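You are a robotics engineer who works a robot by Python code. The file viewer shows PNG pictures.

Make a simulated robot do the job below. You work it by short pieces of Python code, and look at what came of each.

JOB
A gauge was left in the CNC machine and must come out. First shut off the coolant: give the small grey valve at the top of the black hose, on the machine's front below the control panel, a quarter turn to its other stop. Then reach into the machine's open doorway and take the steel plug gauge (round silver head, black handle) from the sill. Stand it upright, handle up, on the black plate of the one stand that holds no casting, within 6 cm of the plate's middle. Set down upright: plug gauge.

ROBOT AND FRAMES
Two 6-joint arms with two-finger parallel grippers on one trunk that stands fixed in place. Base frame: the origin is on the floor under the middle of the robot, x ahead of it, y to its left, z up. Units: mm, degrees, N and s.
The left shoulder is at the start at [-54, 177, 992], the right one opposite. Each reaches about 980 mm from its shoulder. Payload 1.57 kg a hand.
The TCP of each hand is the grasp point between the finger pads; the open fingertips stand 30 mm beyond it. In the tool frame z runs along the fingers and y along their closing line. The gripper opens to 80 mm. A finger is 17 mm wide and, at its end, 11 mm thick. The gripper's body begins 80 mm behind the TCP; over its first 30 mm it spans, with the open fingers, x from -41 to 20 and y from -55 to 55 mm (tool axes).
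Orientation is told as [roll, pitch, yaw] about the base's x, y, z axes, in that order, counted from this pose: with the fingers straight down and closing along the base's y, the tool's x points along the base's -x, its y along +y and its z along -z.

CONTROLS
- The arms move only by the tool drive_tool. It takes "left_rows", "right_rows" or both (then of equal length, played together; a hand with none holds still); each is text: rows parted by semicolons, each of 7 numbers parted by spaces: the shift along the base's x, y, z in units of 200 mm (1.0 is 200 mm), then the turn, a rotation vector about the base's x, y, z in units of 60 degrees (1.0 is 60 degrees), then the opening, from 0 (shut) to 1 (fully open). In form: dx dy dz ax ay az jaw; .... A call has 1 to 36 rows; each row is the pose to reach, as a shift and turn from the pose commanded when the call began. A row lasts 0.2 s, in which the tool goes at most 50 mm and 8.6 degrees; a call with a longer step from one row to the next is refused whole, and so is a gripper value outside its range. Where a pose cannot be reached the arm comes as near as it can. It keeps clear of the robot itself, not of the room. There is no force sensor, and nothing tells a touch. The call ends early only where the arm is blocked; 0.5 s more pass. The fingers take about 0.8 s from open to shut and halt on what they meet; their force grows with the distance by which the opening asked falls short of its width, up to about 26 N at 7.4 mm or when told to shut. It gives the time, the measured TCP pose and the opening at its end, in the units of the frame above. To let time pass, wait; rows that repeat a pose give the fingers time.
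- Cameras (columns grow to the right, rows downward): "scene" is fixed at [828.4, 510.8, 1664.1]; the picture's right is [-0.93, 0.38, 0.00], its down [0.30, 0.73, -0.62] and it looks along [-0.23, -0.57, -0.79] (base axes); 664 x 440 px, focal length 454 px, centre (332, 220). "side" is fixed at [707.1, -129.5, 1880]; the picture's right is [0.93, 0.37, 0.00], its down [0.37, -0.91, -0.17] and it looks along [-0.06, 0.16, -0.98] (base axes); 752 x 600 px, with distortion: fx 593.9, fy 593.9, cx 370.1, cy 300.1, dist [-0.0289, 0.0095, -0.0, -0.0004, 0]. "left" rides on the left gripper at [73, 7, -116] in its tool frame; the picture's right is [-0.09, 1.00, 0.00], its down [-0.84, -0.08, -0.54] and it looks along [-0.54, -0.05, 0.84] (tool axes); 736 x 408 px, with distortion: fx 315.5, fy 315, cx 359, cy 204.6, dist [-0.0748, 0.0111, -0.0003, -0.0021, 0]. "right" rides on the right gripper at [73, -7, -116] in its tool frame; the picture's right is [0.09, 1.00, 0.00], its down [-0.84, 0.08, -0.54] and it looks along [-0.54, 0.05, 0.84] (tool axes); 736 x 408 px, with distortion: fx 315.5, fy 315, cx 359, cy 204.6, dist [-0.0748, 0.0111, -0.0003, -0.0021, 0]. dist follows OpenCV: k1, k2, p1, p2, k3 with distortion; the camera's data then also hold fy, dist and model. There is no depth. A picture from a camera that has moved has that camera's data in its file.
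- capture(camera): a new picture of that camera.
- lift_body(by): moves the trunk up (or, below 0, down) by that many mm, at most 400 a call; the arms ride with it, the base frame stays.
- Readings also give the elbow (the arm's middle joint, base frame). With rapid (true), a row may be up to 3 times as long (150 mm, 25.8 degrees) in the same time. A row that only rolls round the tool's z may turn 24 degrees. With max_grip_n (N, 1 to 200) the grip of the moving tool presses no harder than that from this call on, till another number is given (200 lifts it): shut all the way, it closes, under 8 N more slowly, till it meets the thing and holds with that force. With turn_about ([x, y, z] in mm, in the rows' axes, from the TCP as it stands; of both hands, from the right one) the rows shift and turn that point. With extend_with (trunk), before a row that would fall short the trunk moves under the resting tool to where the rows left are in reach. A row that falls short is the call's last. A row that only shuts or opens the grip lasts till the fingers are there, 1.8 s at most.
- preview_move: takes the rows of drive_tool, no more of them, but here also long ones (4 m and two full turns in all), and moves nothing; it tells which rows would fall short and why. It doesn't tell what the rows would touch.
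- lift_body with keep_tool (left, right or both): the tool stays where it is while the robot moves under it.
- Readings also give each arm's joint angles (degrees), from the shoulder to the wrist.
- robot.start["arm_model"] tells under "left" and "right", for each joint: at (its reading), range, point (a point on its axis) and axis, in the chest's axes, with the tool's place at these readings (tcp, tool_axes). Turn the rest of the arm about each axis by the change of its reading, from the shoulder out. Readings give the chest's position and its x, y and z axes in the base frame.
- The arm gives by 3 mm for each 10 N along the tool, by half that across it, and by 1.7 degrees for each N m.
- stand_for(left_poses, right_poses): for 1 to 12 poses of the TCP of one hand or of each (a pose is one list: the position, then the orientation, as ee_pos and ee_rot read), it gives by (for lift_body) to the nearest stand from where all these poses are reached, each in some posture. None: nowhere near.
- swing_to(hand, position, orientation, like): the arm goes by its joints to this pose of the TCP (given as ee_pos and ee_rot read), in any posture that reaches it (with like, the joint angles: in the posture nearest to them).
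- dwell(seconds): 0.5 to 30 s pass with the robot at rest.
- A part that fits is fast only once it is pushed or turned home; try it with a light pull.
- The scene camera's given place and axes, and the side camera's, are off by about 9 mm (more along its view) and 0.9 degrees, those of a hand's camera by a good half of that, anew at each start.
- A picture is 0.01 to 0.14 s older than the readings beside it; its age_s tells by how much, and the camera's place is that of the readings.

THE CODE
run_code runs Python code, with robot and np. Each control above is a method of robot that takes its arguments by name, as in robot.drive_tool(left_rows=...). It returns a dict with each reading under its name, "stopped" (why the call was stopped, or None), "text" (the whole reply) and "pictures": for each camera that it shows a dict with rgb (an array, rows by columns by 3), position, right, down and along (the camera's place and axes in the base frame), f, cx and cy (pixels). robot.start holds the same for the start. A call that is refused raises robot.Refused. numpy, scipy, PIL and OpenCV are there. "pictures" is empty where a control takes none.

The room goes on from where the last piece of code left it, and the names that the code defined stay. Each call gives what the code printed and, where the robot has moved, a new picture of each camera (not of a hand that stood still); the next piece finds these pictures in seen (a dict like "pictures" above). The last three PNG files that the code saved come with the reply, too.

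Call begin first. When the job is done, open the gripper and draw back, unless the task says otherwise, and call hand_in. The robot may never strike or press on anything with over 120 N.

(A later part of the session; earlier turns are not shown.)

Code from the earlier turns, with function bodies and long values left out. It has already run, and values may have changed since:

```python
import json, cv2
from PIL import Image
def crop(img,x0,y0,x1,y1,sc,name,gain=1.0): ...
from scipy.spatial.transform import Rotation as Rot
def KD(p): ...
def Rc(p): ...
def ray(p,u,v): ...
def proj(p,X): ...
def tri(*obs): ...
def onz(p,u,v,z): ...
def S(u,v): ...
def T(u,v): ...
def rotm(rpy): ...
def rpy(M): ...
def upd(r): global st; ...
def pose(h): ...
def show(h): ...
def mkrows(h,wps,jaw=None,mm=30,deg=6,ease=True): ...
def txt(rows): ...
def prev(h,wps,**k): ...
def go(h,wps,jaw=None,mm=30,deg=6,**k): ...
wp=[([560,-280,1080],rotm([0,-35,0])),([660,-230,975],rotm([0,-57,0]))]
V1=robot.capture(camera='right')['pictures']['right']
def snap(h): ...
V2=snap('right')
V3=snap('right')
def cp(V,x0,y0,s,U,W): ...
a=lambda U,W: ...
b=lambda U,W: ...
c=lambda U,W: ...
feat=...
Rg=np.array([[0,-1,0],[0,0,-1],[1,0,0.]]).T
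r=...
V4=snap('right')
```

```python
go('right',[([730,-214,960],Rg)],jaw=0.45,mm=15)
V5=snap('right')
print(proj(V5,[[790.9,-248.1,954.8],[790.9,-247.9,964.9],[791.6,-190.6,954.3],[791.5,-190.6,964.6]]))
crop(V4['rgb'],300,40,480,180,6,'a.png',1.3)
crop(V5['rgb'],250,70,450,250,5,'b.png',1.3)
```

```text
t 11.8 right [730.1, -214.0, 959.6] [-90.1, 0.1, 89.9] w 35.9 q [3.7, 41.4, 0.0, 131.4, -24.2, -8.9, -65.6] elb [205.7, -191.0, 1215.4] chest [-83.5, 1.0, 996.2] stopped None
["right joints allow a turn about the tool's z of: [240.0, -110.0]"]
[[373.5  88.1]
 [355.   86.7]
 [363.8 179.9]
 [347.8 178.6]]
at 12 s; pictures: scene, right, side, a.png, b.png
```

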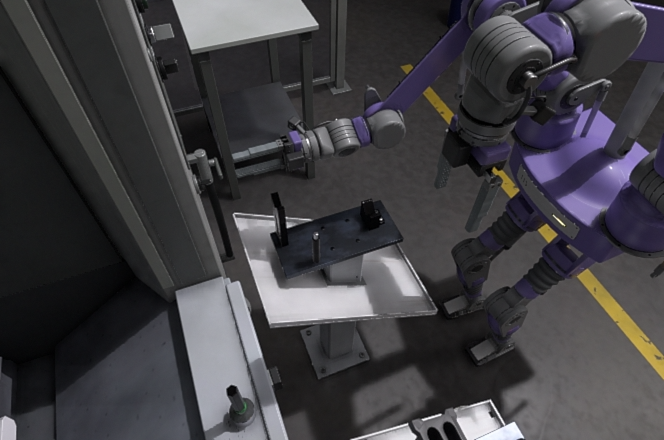

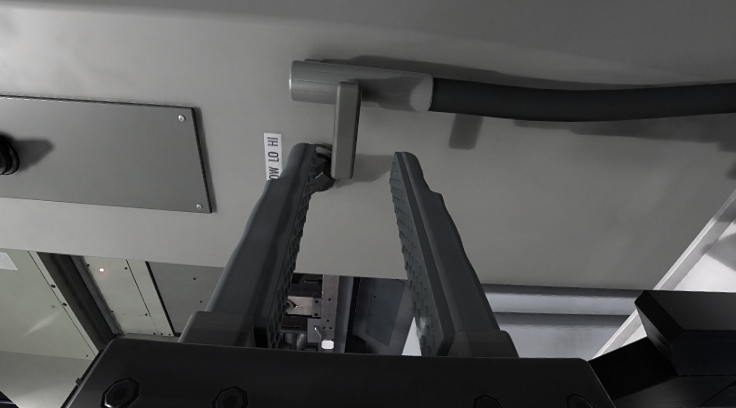

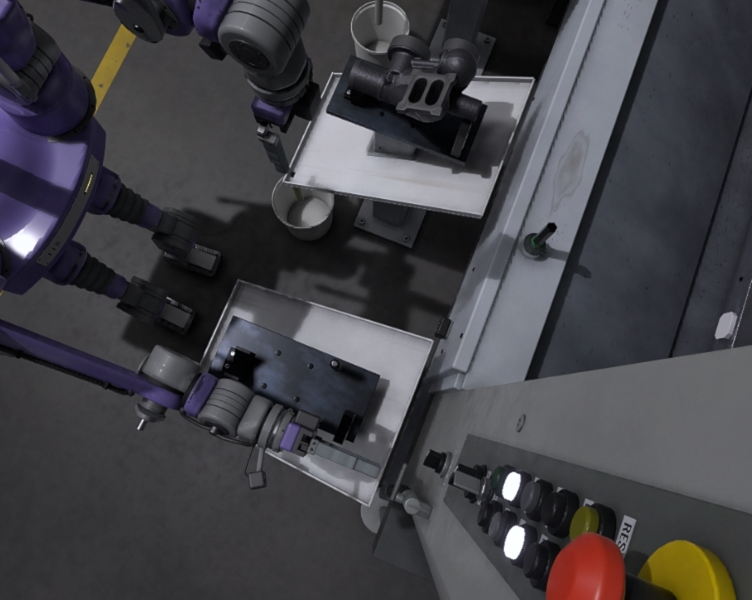

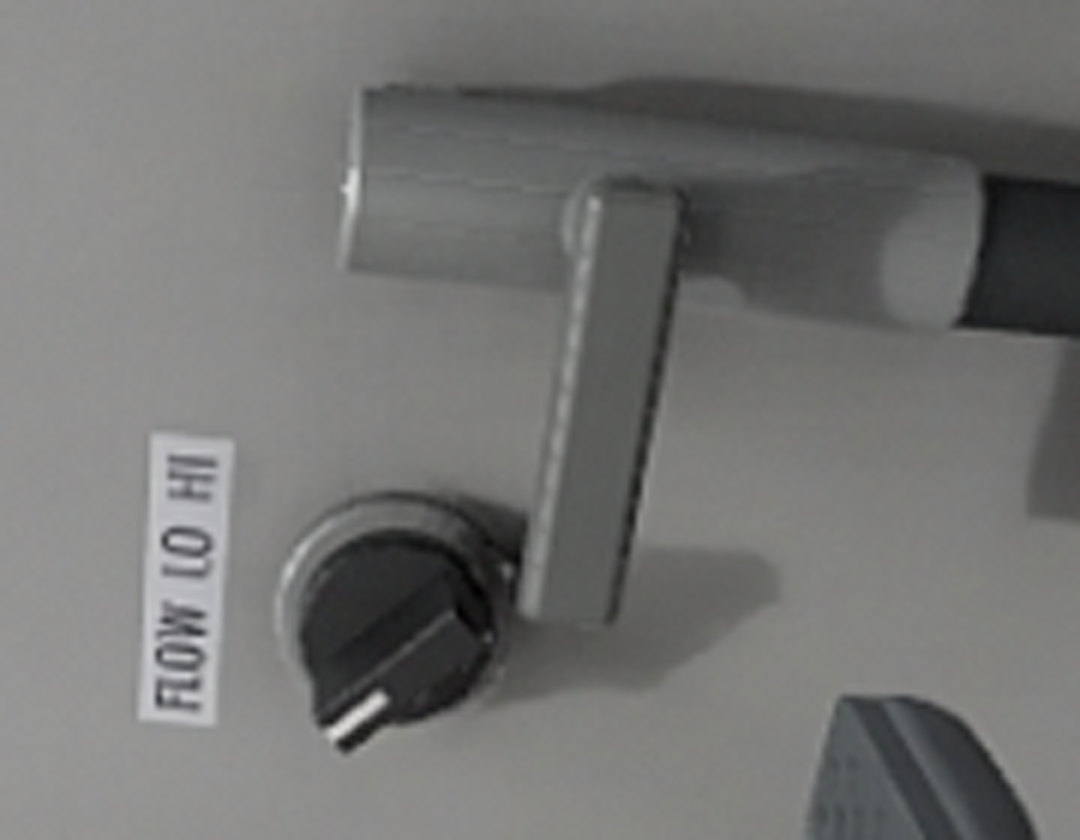

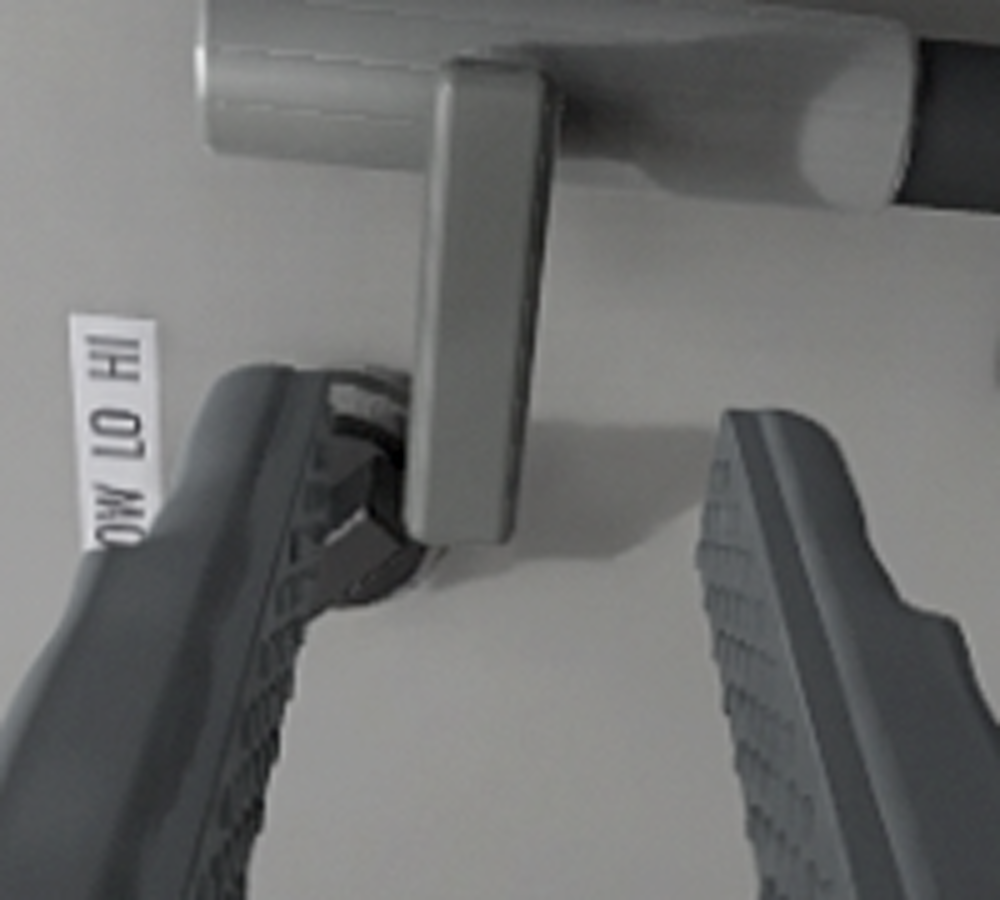

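```python
from scipy.optimize import least_squares
d=lambda U,W:cp(V4,300,40,6,U,W); e=lambda U,W:cp(V5,250,70,5,U,W)
feat['lev_root_lo']+= [d(674,195),e(540,72)]
feat['lev_root_hi']+= [d(601,193),e(453,68)]
feat['lev_tip_lo']+= [d(607,623),e(499,543)]
feat['lev_tip_hi']+= [d(541,620),e(426,541)]
feat['lab_a']+=[d(235,439),e(157,320)]
feat['lab_b']+=[d(151,433),e(70,313)]
feat['lab_c']+=[d(214,724)]
feat['lab_d']+=[d(138,720)]
feat['body_top']+=[d(354,180),e(203,65)]
def corr(p,m):
    q=dict(p); Rt=p['Rt']
    q['position']=np.array(p['position'])+Rt@m[:3]
    M=Rot.from_rotvec(Rt@np.radians(m[3:6])).as_matrix()@Rc(p)
    q['right'],q['down'],q['along']=M.T
    return q
fing=[(a(904,130),1,39.9),(a(864,274),-1,39.9),(a(42,55),1,-39.9),(a(50,212),-1,-39.9),(e(727,410),1,17.95),(e(698,552),-1,17.95)]
names=list(feat)
def res(x,usef=True):
    m=x[:6];r=list(m[:3]/4)+list(m[3:]/0.5)
    for i,k in enumerate(names):
        X=x[9+3*i:12+3*i]
        for p,u,v in feat[k]: r+=list((proj(corr(p,m),X)[0]-[u,v])/0.6)
    r+=[(x[6]-8.5)/1.5,(x[7]-30)/1.0,x[8]/0.5]
    if usef:
        for (p,u,v),sx,y in fing:
            X=p['tcp']+p['Rt']@np.array([sx*x[6],y+np.sign(y)*x[8],x[7]])
            r+=list((proj(corr(p,m),X)[0]-[u,v])/1.0)
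    return np.array(r)
x0=np.r_[np.zeros(6),8.5,30,0,np.concatenate([tri(*feat[k])[0] for k in names])]
for uf in (False,True):
    o=least_squares(res,x0,args=(uf,));print('cost',o.cost,len(o.fun),np.round(o.x[:9],2).tolist())
    for i,k in enumerate(names): print(k,o.x[9+3*i:12+3*i])
print(o.fun[-12:])
mR=o.x[:6]
```

```text
cost 31.255149721189746 91 [-5.51, 2.08, 5.96, -0.64, -0.53, -0.05, 8.5, 30.0, -0.0]
lev_root_lo [ 791.9 -243.   959.5]
lev_root_hi [ 791.7 -242.6  969. ]
lev_tip_lo [ 790.8 -187.1  959.3]
lev_tip_hi [ 790.4 -187.   968.8]
lab_a [ 848.1 -190.1 1013. ]
lab_b [ 848.  -190.1 1026.1]
lab_c [ 845.8 -141.2 1013.1]
lab_d [ 845.9 -140.9 1026.2]
body_top [ 819.2 -235.6  999. ]
cost 52.35163972864876 103 [-5.86, 1.17, 6.58, -0.74, -0.57, -0.37, 8.1, 29.85, 1.02]
lev_root_lo [ 791.9 -242.8  959.9]
lev_root_hi [ 791.7 -242.3  969.3]
lev_tip_lo [ 790.6 -187.1  959.4]
lev_tip_hi [ 790.2 -187.   968.9]
lab_a [ 847.8 -189.7 1012.9]
lab_b [ 847.6 -189.6 1026. ]
lab_c [ 845.3 -140.9 1012.9]
lab_d [ 845.4 -140.5 1025.9]
body_top [ 819.2 -235.1  999.2]
[-1.   1.9 -0.4  1.9 -0.3  1.8 -0.1  1.1 -0.7 -3.8  0.1 -2.6]
at 12 s; pictures: none, as the robot has not moved
```

```python
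go('right',[([745,-208,964.3],Rg)],jaw=0.42,mm=10)
go('right',[([771,-208,964.3],Rg)],mm=6)
V6=snap('right')
r=robot.capture(camera='side')['pictures']['side']
crop(V6['rgb'],250,70,450,250,5,'a.png',1.3)
crop(r['rgb'],340,430,460,540,8,'b.png',1.5)
r=robot.capture(camera='scene')['pictures']['scene']
crop(r['rgb'],170,120,310,230,7,'c.png',1.5)
```

```text
t 12.8 right [746.5, -206.2, 965.0] [-89.6, -0.6, 90.0] w 33.5 q [3.0, 42.2, 0.0, 128.6, -20.9, -8.3, -68.3] elb [212.6, -190.2, 1211.9] chest [-83.6, 1.0, 996.1] stopped None
["right joints allow a turn about the tool's z of: [240.0, -110.0]"]
t 14.2 right [769.1, -210.7, 963.4] [-90.0, 0.2, 90.0] w 33.5 q [3.2, 45.3, 0.0, 125.4, -21.1, -8.7, -68.8] elb [221.8, -189.4, 1195.9] chest [-83.6, 1.0, 996.2] stopped None
["right joints allow a turn about the tool's z of: [240.0, -110.0]"]
at 14 s; pictures: scene, right, side, a.png, b.png, c.png
```

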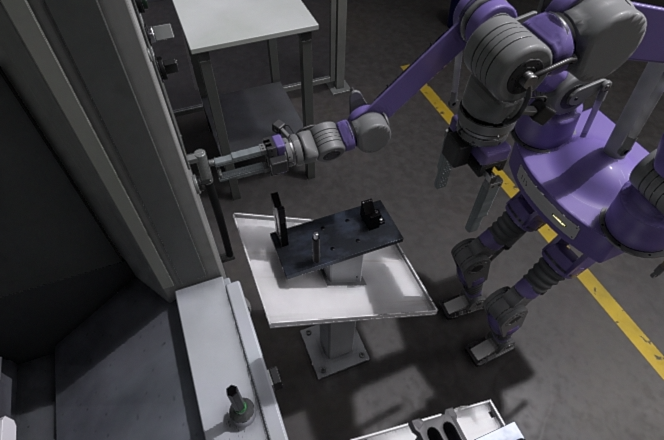

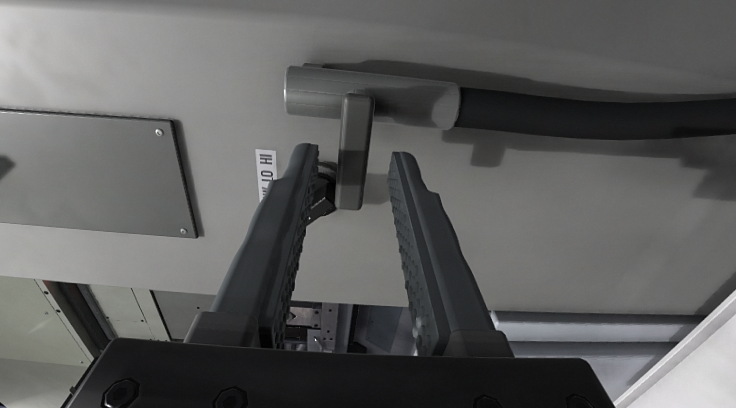

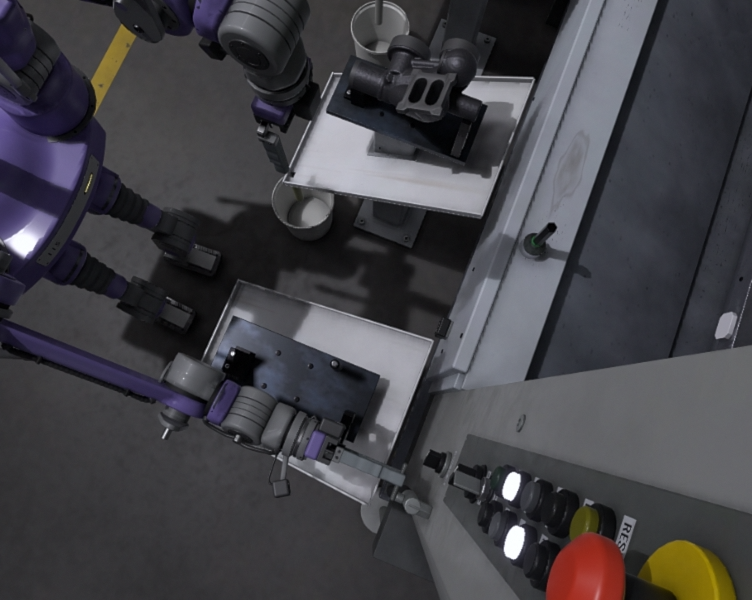

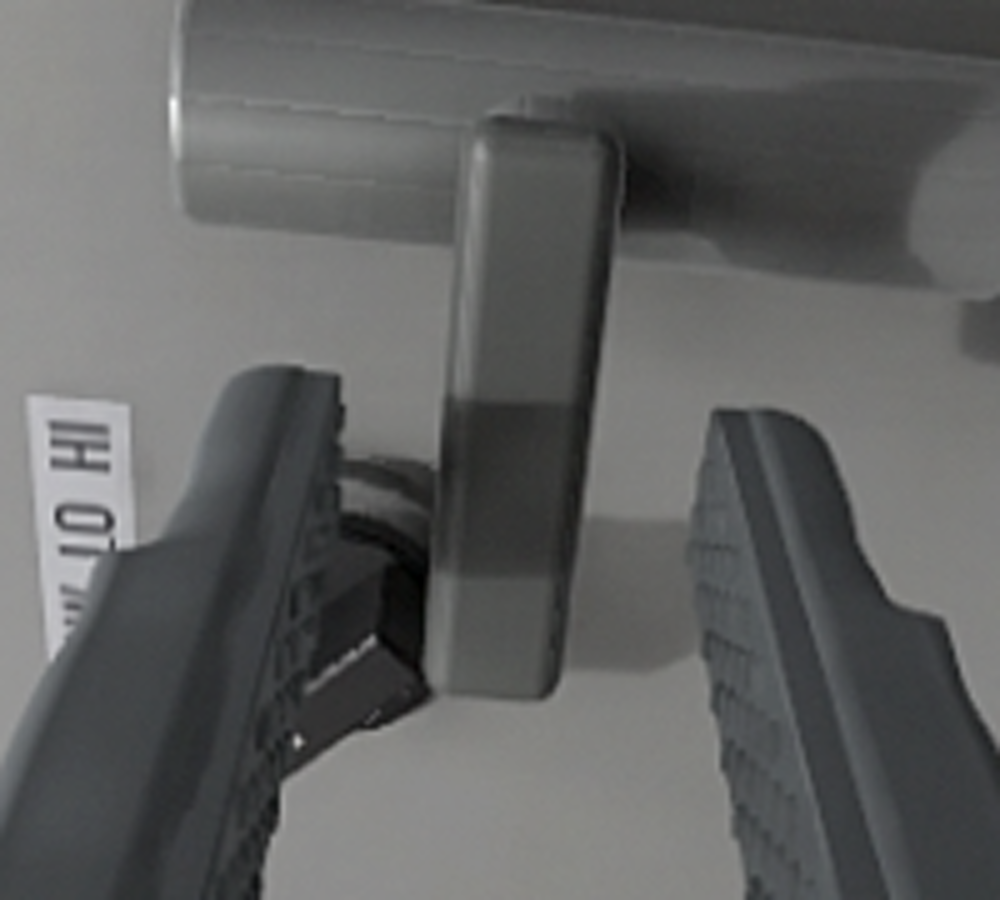

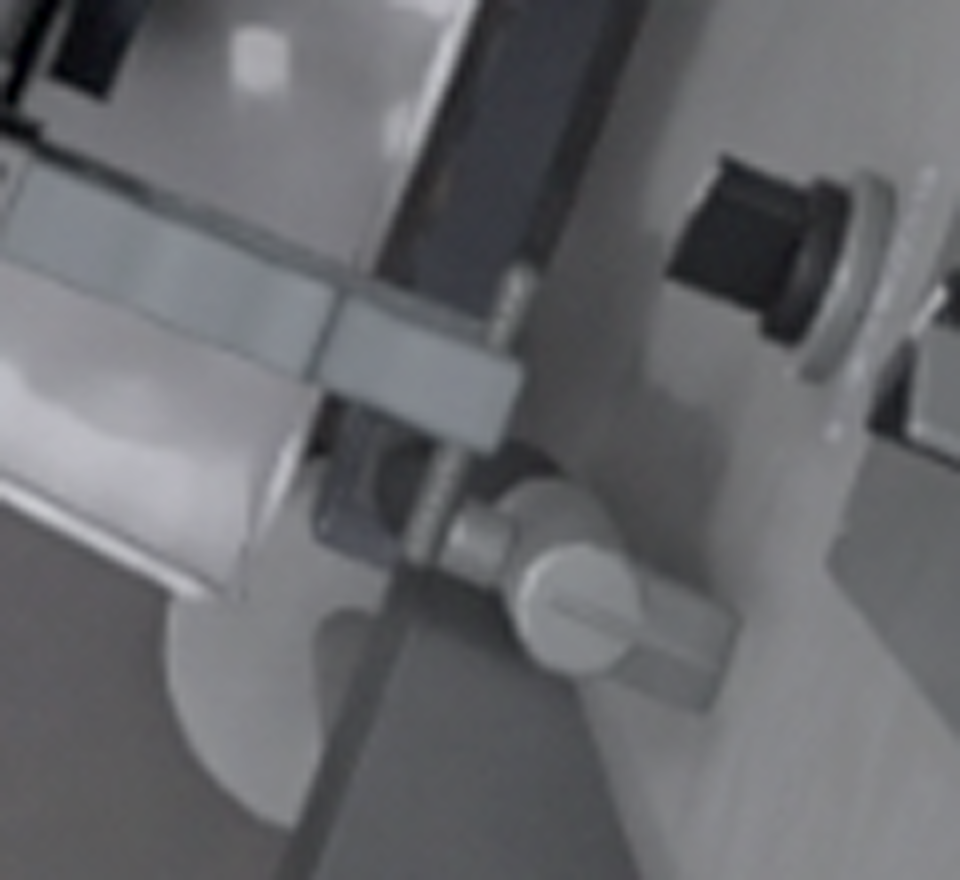

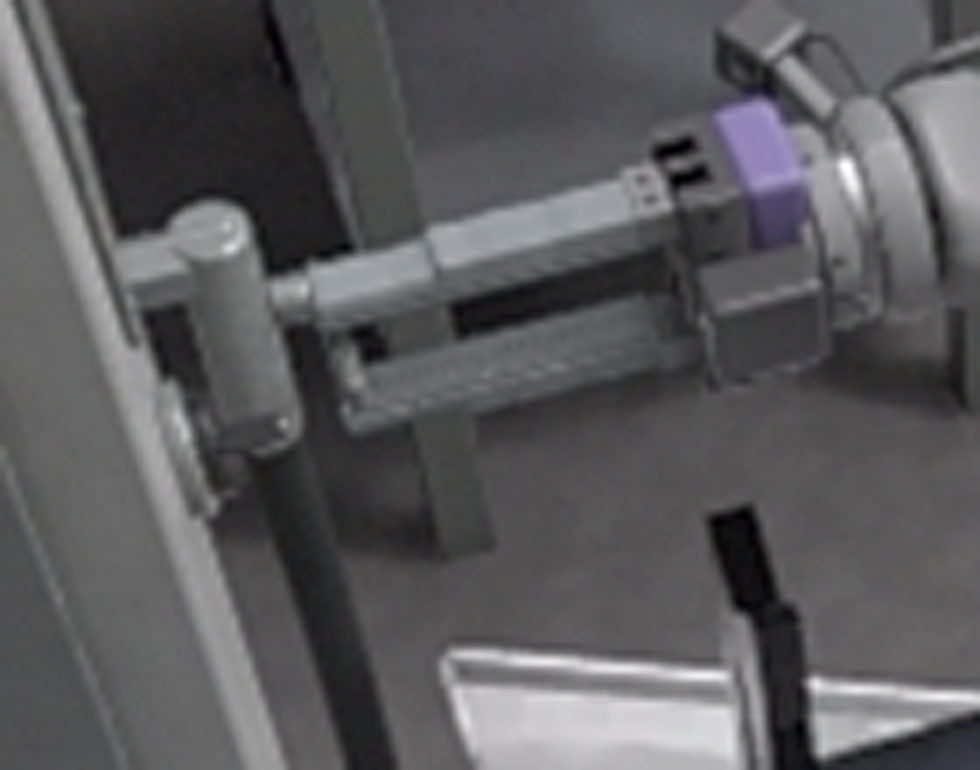

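```python
p,R=pose('right')
go('right',[(p+[2.5,0,0.6],None)],mm=3)
go('right',[(None,None)],jaw=0.0,max_grip_n=10)
V7=snap('right')
piv=np.array([794,-236,964.3])
def turn(ang,step=2.0,jaw=0.0,shift=(0,0,0),**k):
    p,R=pose('right'); n=max(1,int(np.ceil(abs(ang)/step)))
    rows=[list(np.array(shift)*i/n/200)+[ang*i/n/60,0,0,jaw] for i in range(1,n+1)]
    r=upd(robot.drive_tool(right_rows=txt(rows),turn_about=[float(x) for x in piv-p],**k));show('right');return r
turn(7,step=1.5)
V8=snap('right')
crop(V7['rgb'],250,70,450,250,5,'a.png',1.3)
crop(V8['rgb'],250,70,450,250,5,'b.png',1.3)
```

```text
t 14.7 right [772.0, -209.2, 964.9] [-90.0, 0.2, 90.0] w 33.5 q [3.1, 45.4, 0.0, 125.0, -20.8, -8.6, -69.1] elb [221.5, -191.0, 1194.8] chest [-83.5, 1.0, 996.2] stopped None
["right joints allow a turn about the tool's z of: [240.0, -110.0]"]
t 16.3 right [771.9, -209.2, 964.7] [-90.0, 0.1, 90.0] w 14.1 q [3.1, 45.5, 0.0, 125.0, -20.9, -8.6, -68.9] elb [221.5, -191.0, 1194.8] chest [-83.6, 1.0, 996.2] stopped None
["right joints allow a turn about the tool's z of: [240.0, -110.0]"]
t 17.6 right [771.6, -210.4, 965.0] [-89.6, -6.3, 90.1] w 15.6 q [3.2, 45.1, 0.0, 124.8, -22.4, -8.3, -61.1] elb [220.6, -187.7, 1198.2] chest [-83.8, -0.7, 996.5] stopped None
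at 18 s; pictures: scene, right, side, a.png, b.png
```

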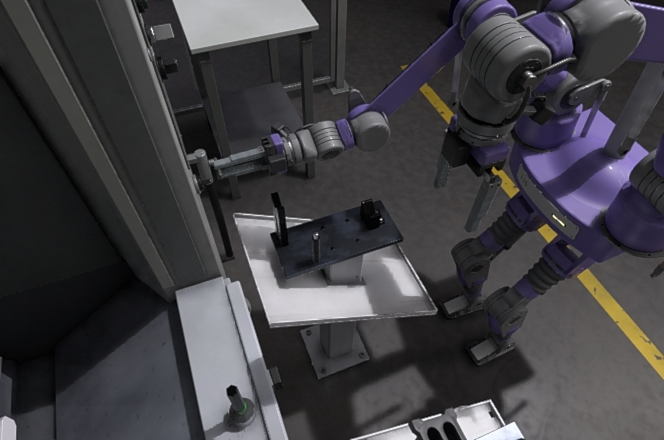

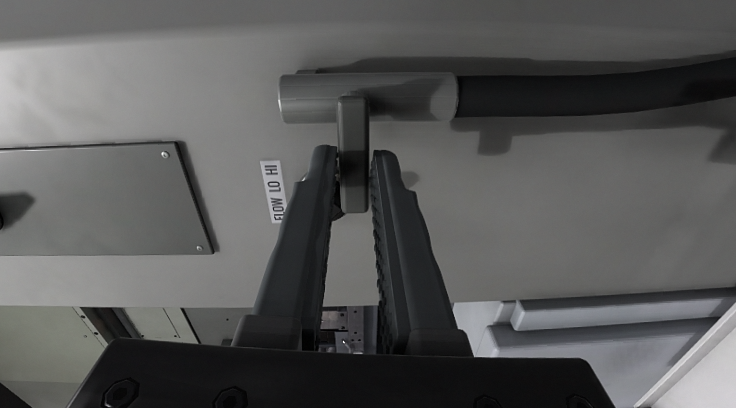

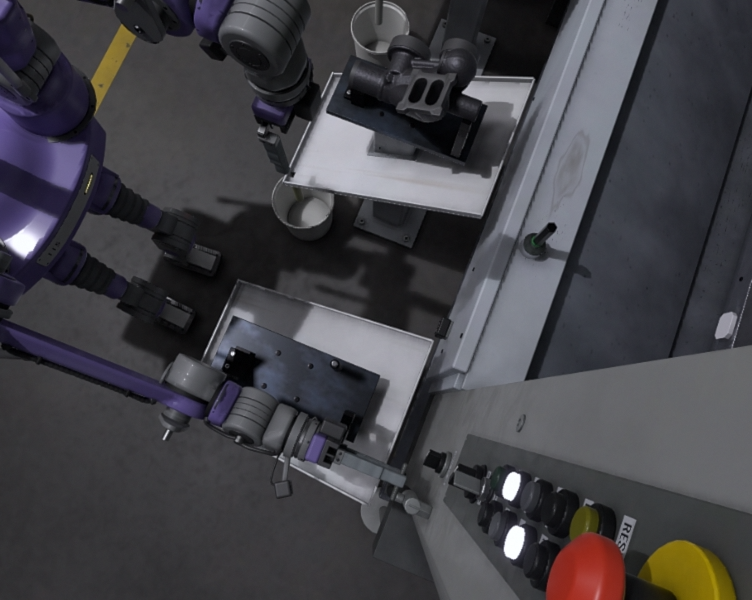

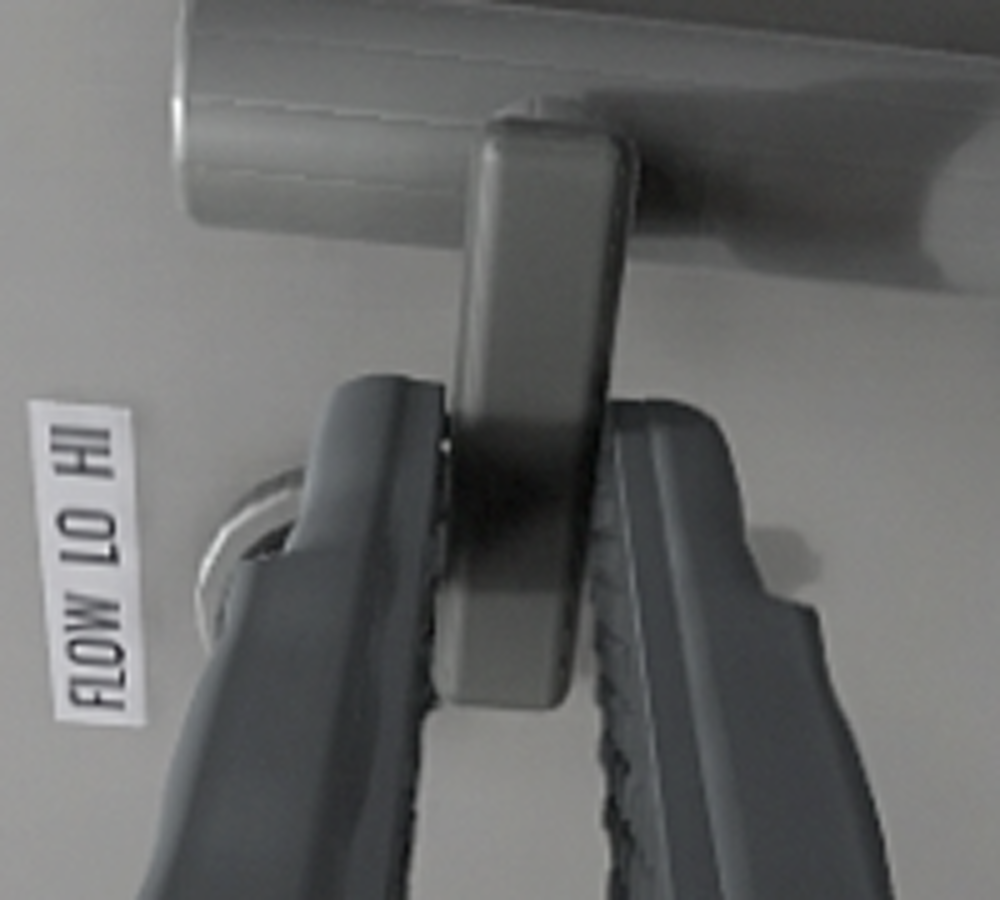

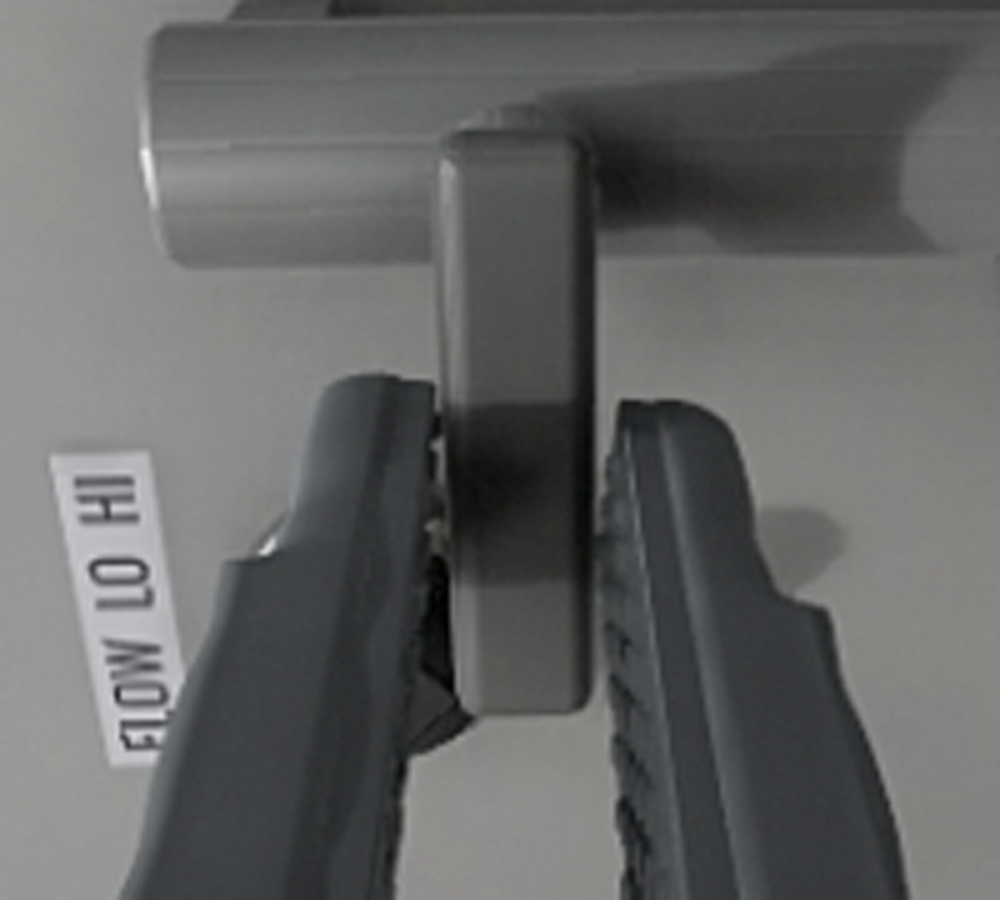

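```python
turn(-7,step=2)
turn(-9,step=1.5)
V9=snap('right')
crop(V9['rgb'],250,50,450,250,5,'a.png',1.3)
```

```text
t 18.8 right [771.7, -208.5, 965.5] [-90.1, 0.0, 90.2] w 13.6 q [3.1, 45.6, 0.0, 125.1, -20.9, -8.8, -68.9] elb [221.3, -190.2, 1196.7] chest [-84.1, 0.5, 997.7] stopped None
t 20.3 right [771.6, -208.5, 960.6] [-90.0, 8.8, 90.0] w 13.9 q [3.1, 46.0, 0.0, 125.5, -21.0, -8.9, -77.6] elb [222.9, -190.1, 1192.7] chest [-84.0, 0.6, 997.6] stopped None
at 20 s; pictures: scene, right, side, a.png
```

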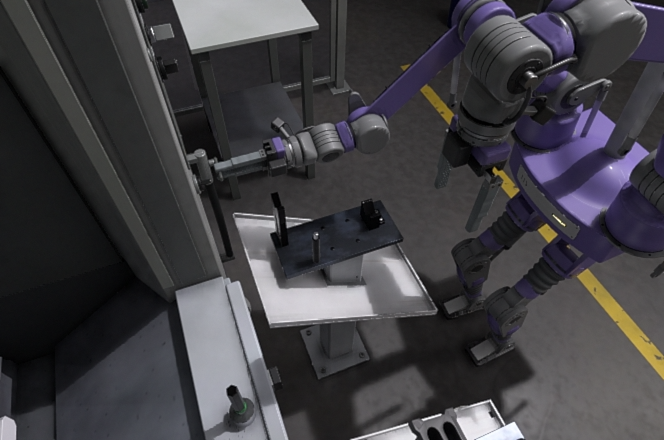

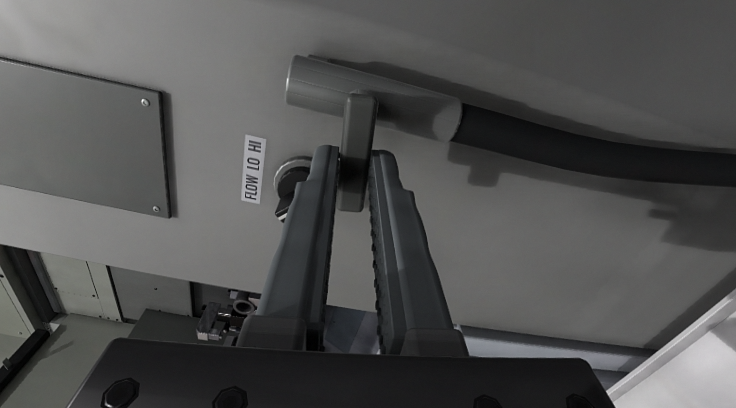

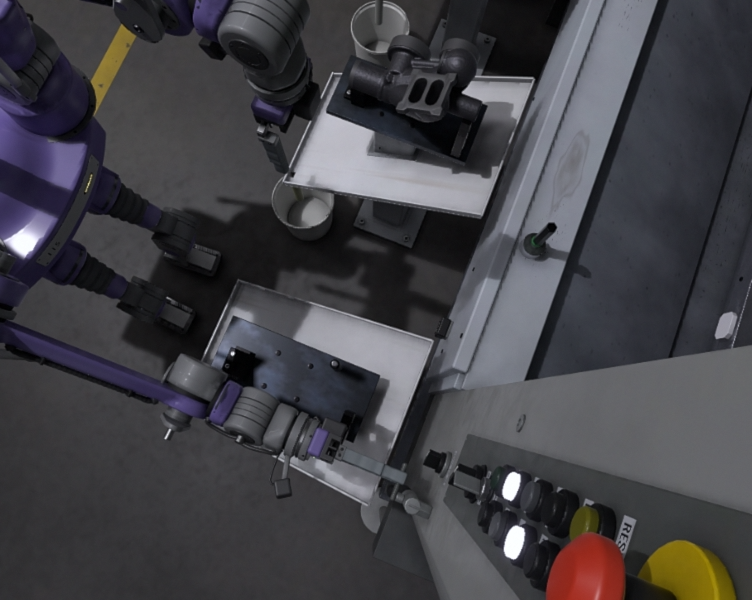

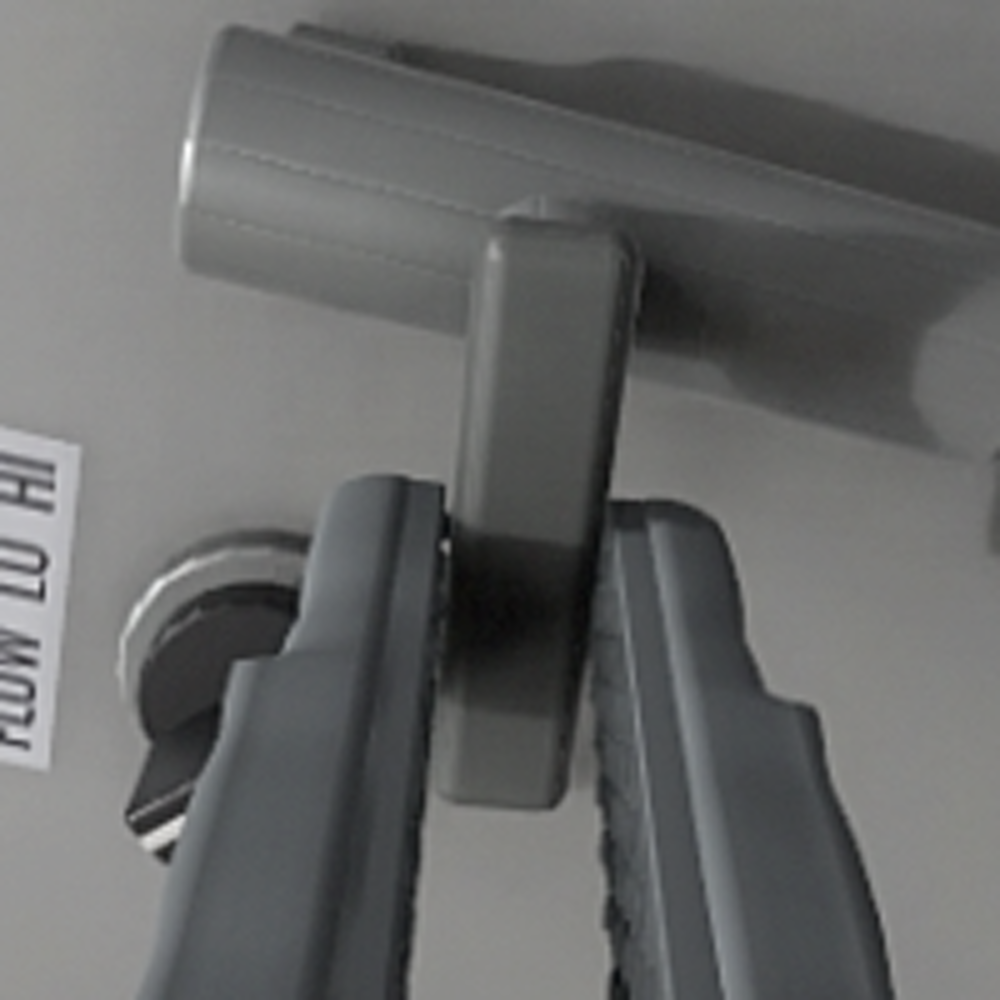

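```python
turn(-41,step=3)
V10=snap('right')
crop(V10['rgb'],250,50,450,250,5,'a.png',1.3)
```

```text
t 23.3 right [772.0, -218.6, 944.4] [-90.3, 49.8, 90.0] w 13.9 q [4.1, 48.2, 0.0, 127.2, -27.4, -9.4, -112.0] elb [229.6, -195.9, 1182.3] chest [-84.1, 0.5, 997.6] stopped None
at 23 s; pictures: scene, right, side, a.png
```

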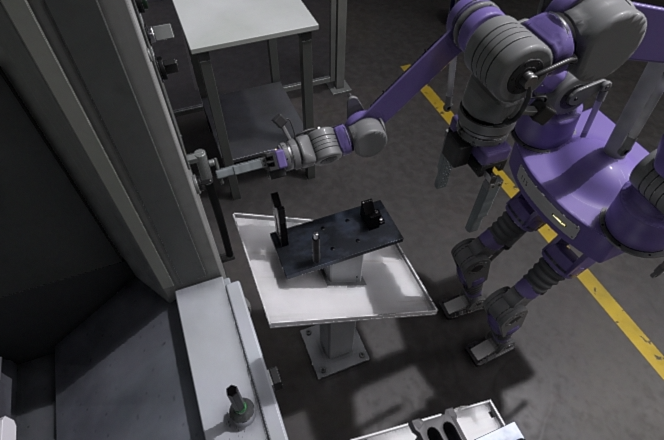

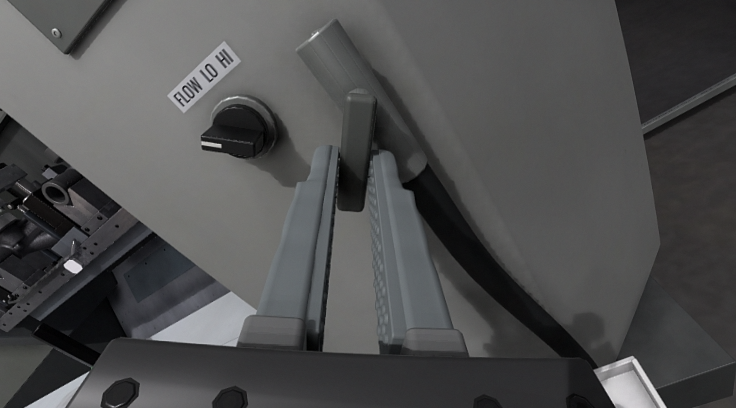

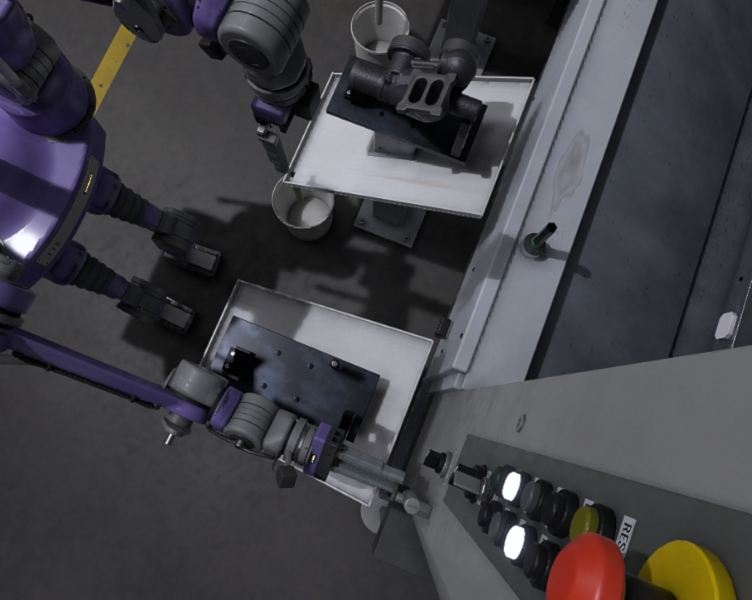

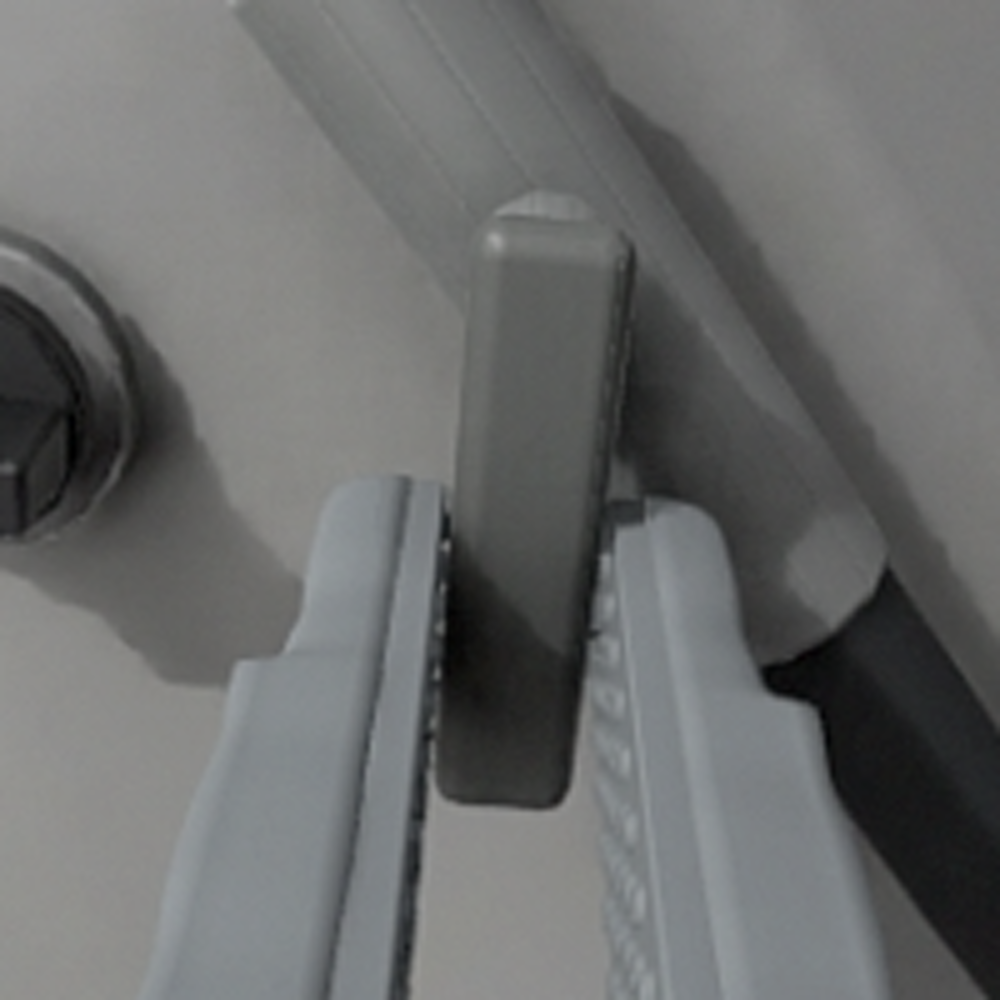

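```python
def rollang():
    p,R=pose('right'); return np.degrees(Rot.from_matrix(R@Rg.T).as_rotvec())
turn(-38,step=3);print(rollang())
V11=snap('right')
turn(-5,step=1);print(rollang())
V12=snap('right')
crop(V11['rgb'],250,30,450,250,5,'a.png',1.3)
crop(V12['rgb'],250,30,450,250,5,'b.png',1.3)
```

```text
t 26.2 right [771.7, -235.4, 937.2] [-86.8, 88.0, 93.3] w 14.0 q [5.5, 49.0, 0.0, 127.5, -34.5, -9.8, -143.1] elb [233.1, -201.6, 1178.5] chest [-84.1, 0.8, 997.6] stopped None
[-88.    0.    0.2]
t 27.4 right [771.1, -236.9, 938.6] [88.9, 87.3, -91.1] w 14.7 q [5.6, 49.1, 0.0, 127.6, -34.9, -9.9, -147.4] elb [232.3, -200.0, 1177.6] chest [-84.1, 0.8, 997.6] stopped None
[-92.7   0.    0. ]
at 27 s; pictures: scene, right, side, a.png, b.png
```

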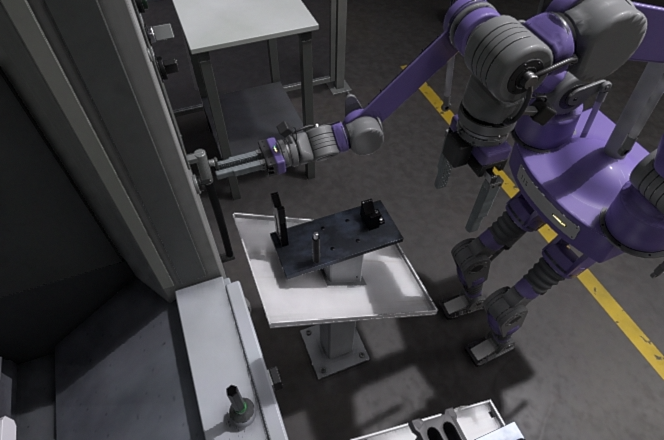

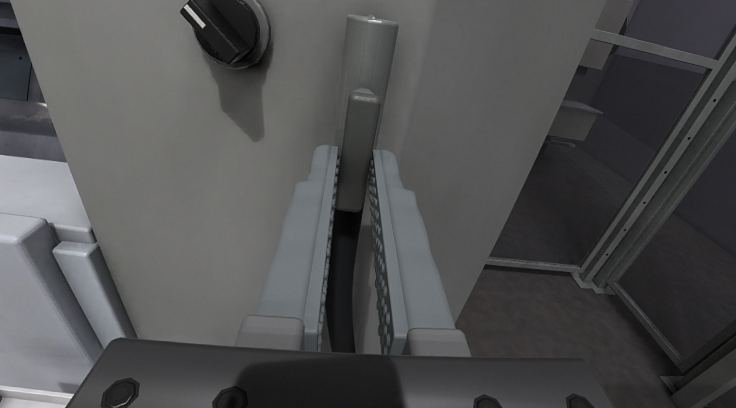

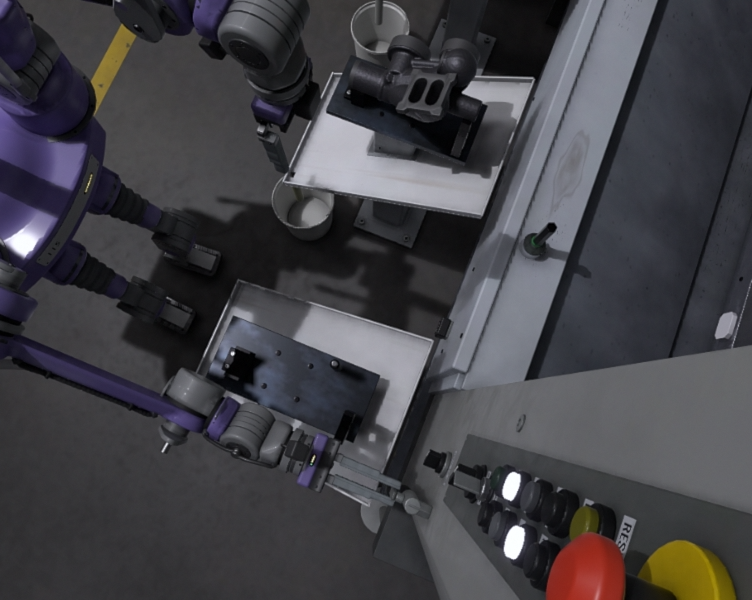

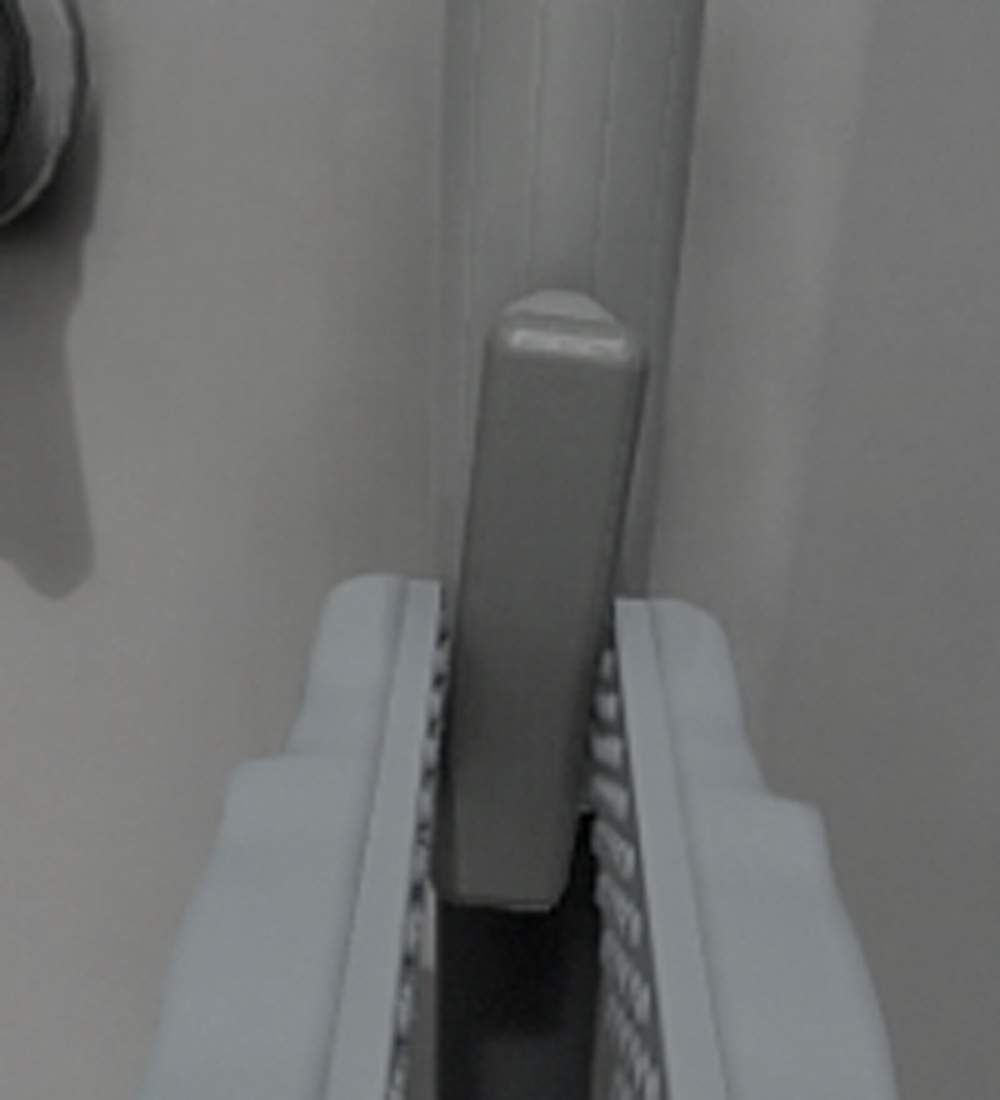

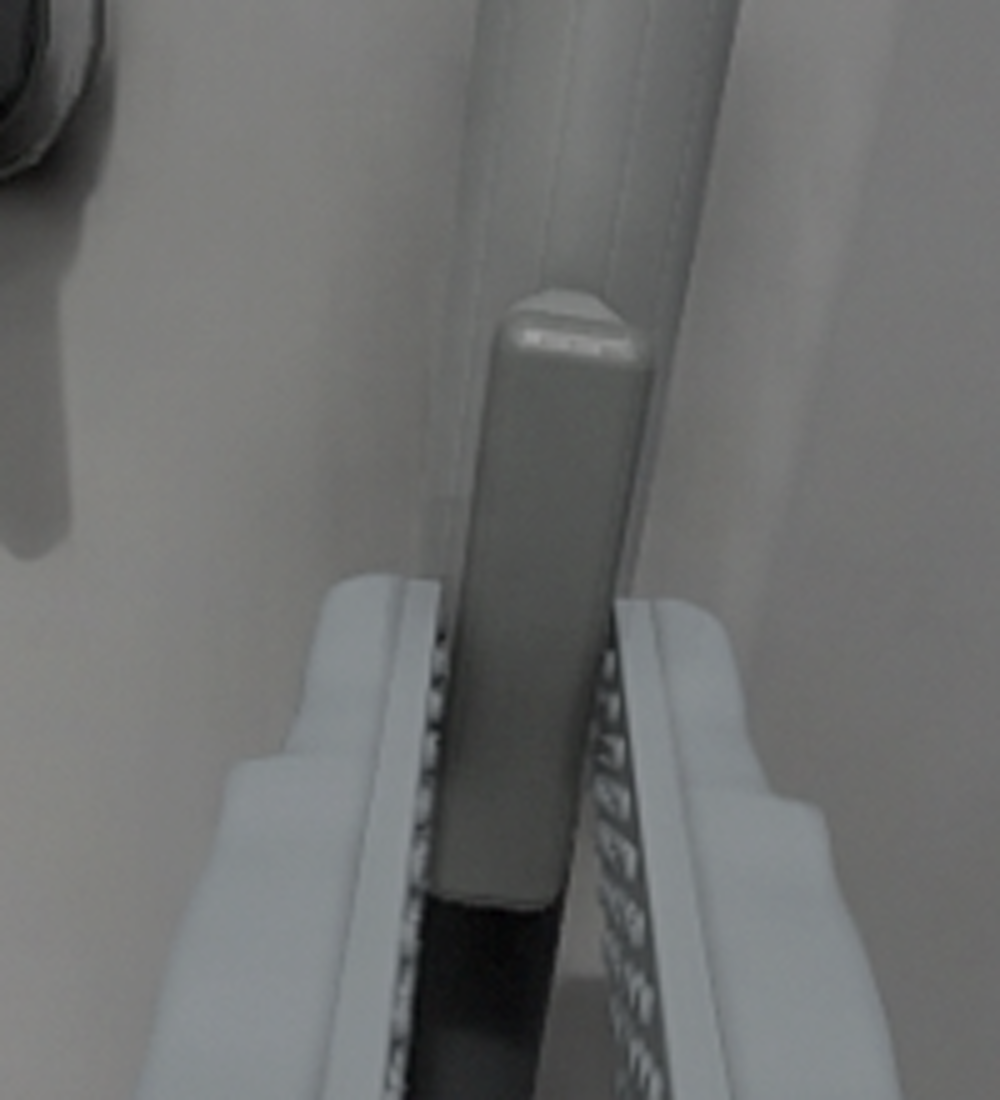

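```python
go('right',[(None,None)],jaw=0.45)
p,R=pose('right')
Rup=Rot.from_euler('x',-90,degrees=True).as_matrix()@Rg
go('right',[(p+[-25,0,0],None),([720,-236,950],Rup)],mm=8)
V13=snap('right');q=corr(V13,mR)
img=V13['rgb'].copy()
big=cv2.resize(img[20:240,260:460],None,fx=5,fy=5,interpolation=cv2.INTER_CUBIC)
pts=[[791,-236+dy,964.3+dz] for dy,dz in [(-7,7),(7,7),(7,-49),(-7,-49)]]
uv=(proj(q,pts)-[260,20]+.5)*5-.5
for u in uv: cv2.circle(big,tuple(int(x) for x in u),4,(255,0,0),-1)
Image.fromarray(big).save('a.png')
```

```text
t 27.9 right [772.0, -237.1, 936.8] [86.0, 86.8, -93.9] w 35.8 q [5.7, 49.1, 0.0, 127.6, -35.7, -9.8, -147.0] elb [233.2, -202.2, 1181.7] chest [-84.0, 0.3, 997.6] stopped None
["right joints allow a turn about the tool's z of: [320.0, -30.0]"]
t 29.9 right [719.1, -237.6, 948.8] [89.4, 89.8, -90.6] w 35.8 q [6.2, 41.8, 0.0, 133.8, -37.1, -10.2, -142.6] elb [208.2, -201.5, 1213.7] chest [-84.2, 0.6, 997.6] stopped None
["right joints allow a turn about the tool's z of: [320.0, -30.0]"]
at 30 s; pictures: scene, right, side, a.png
```

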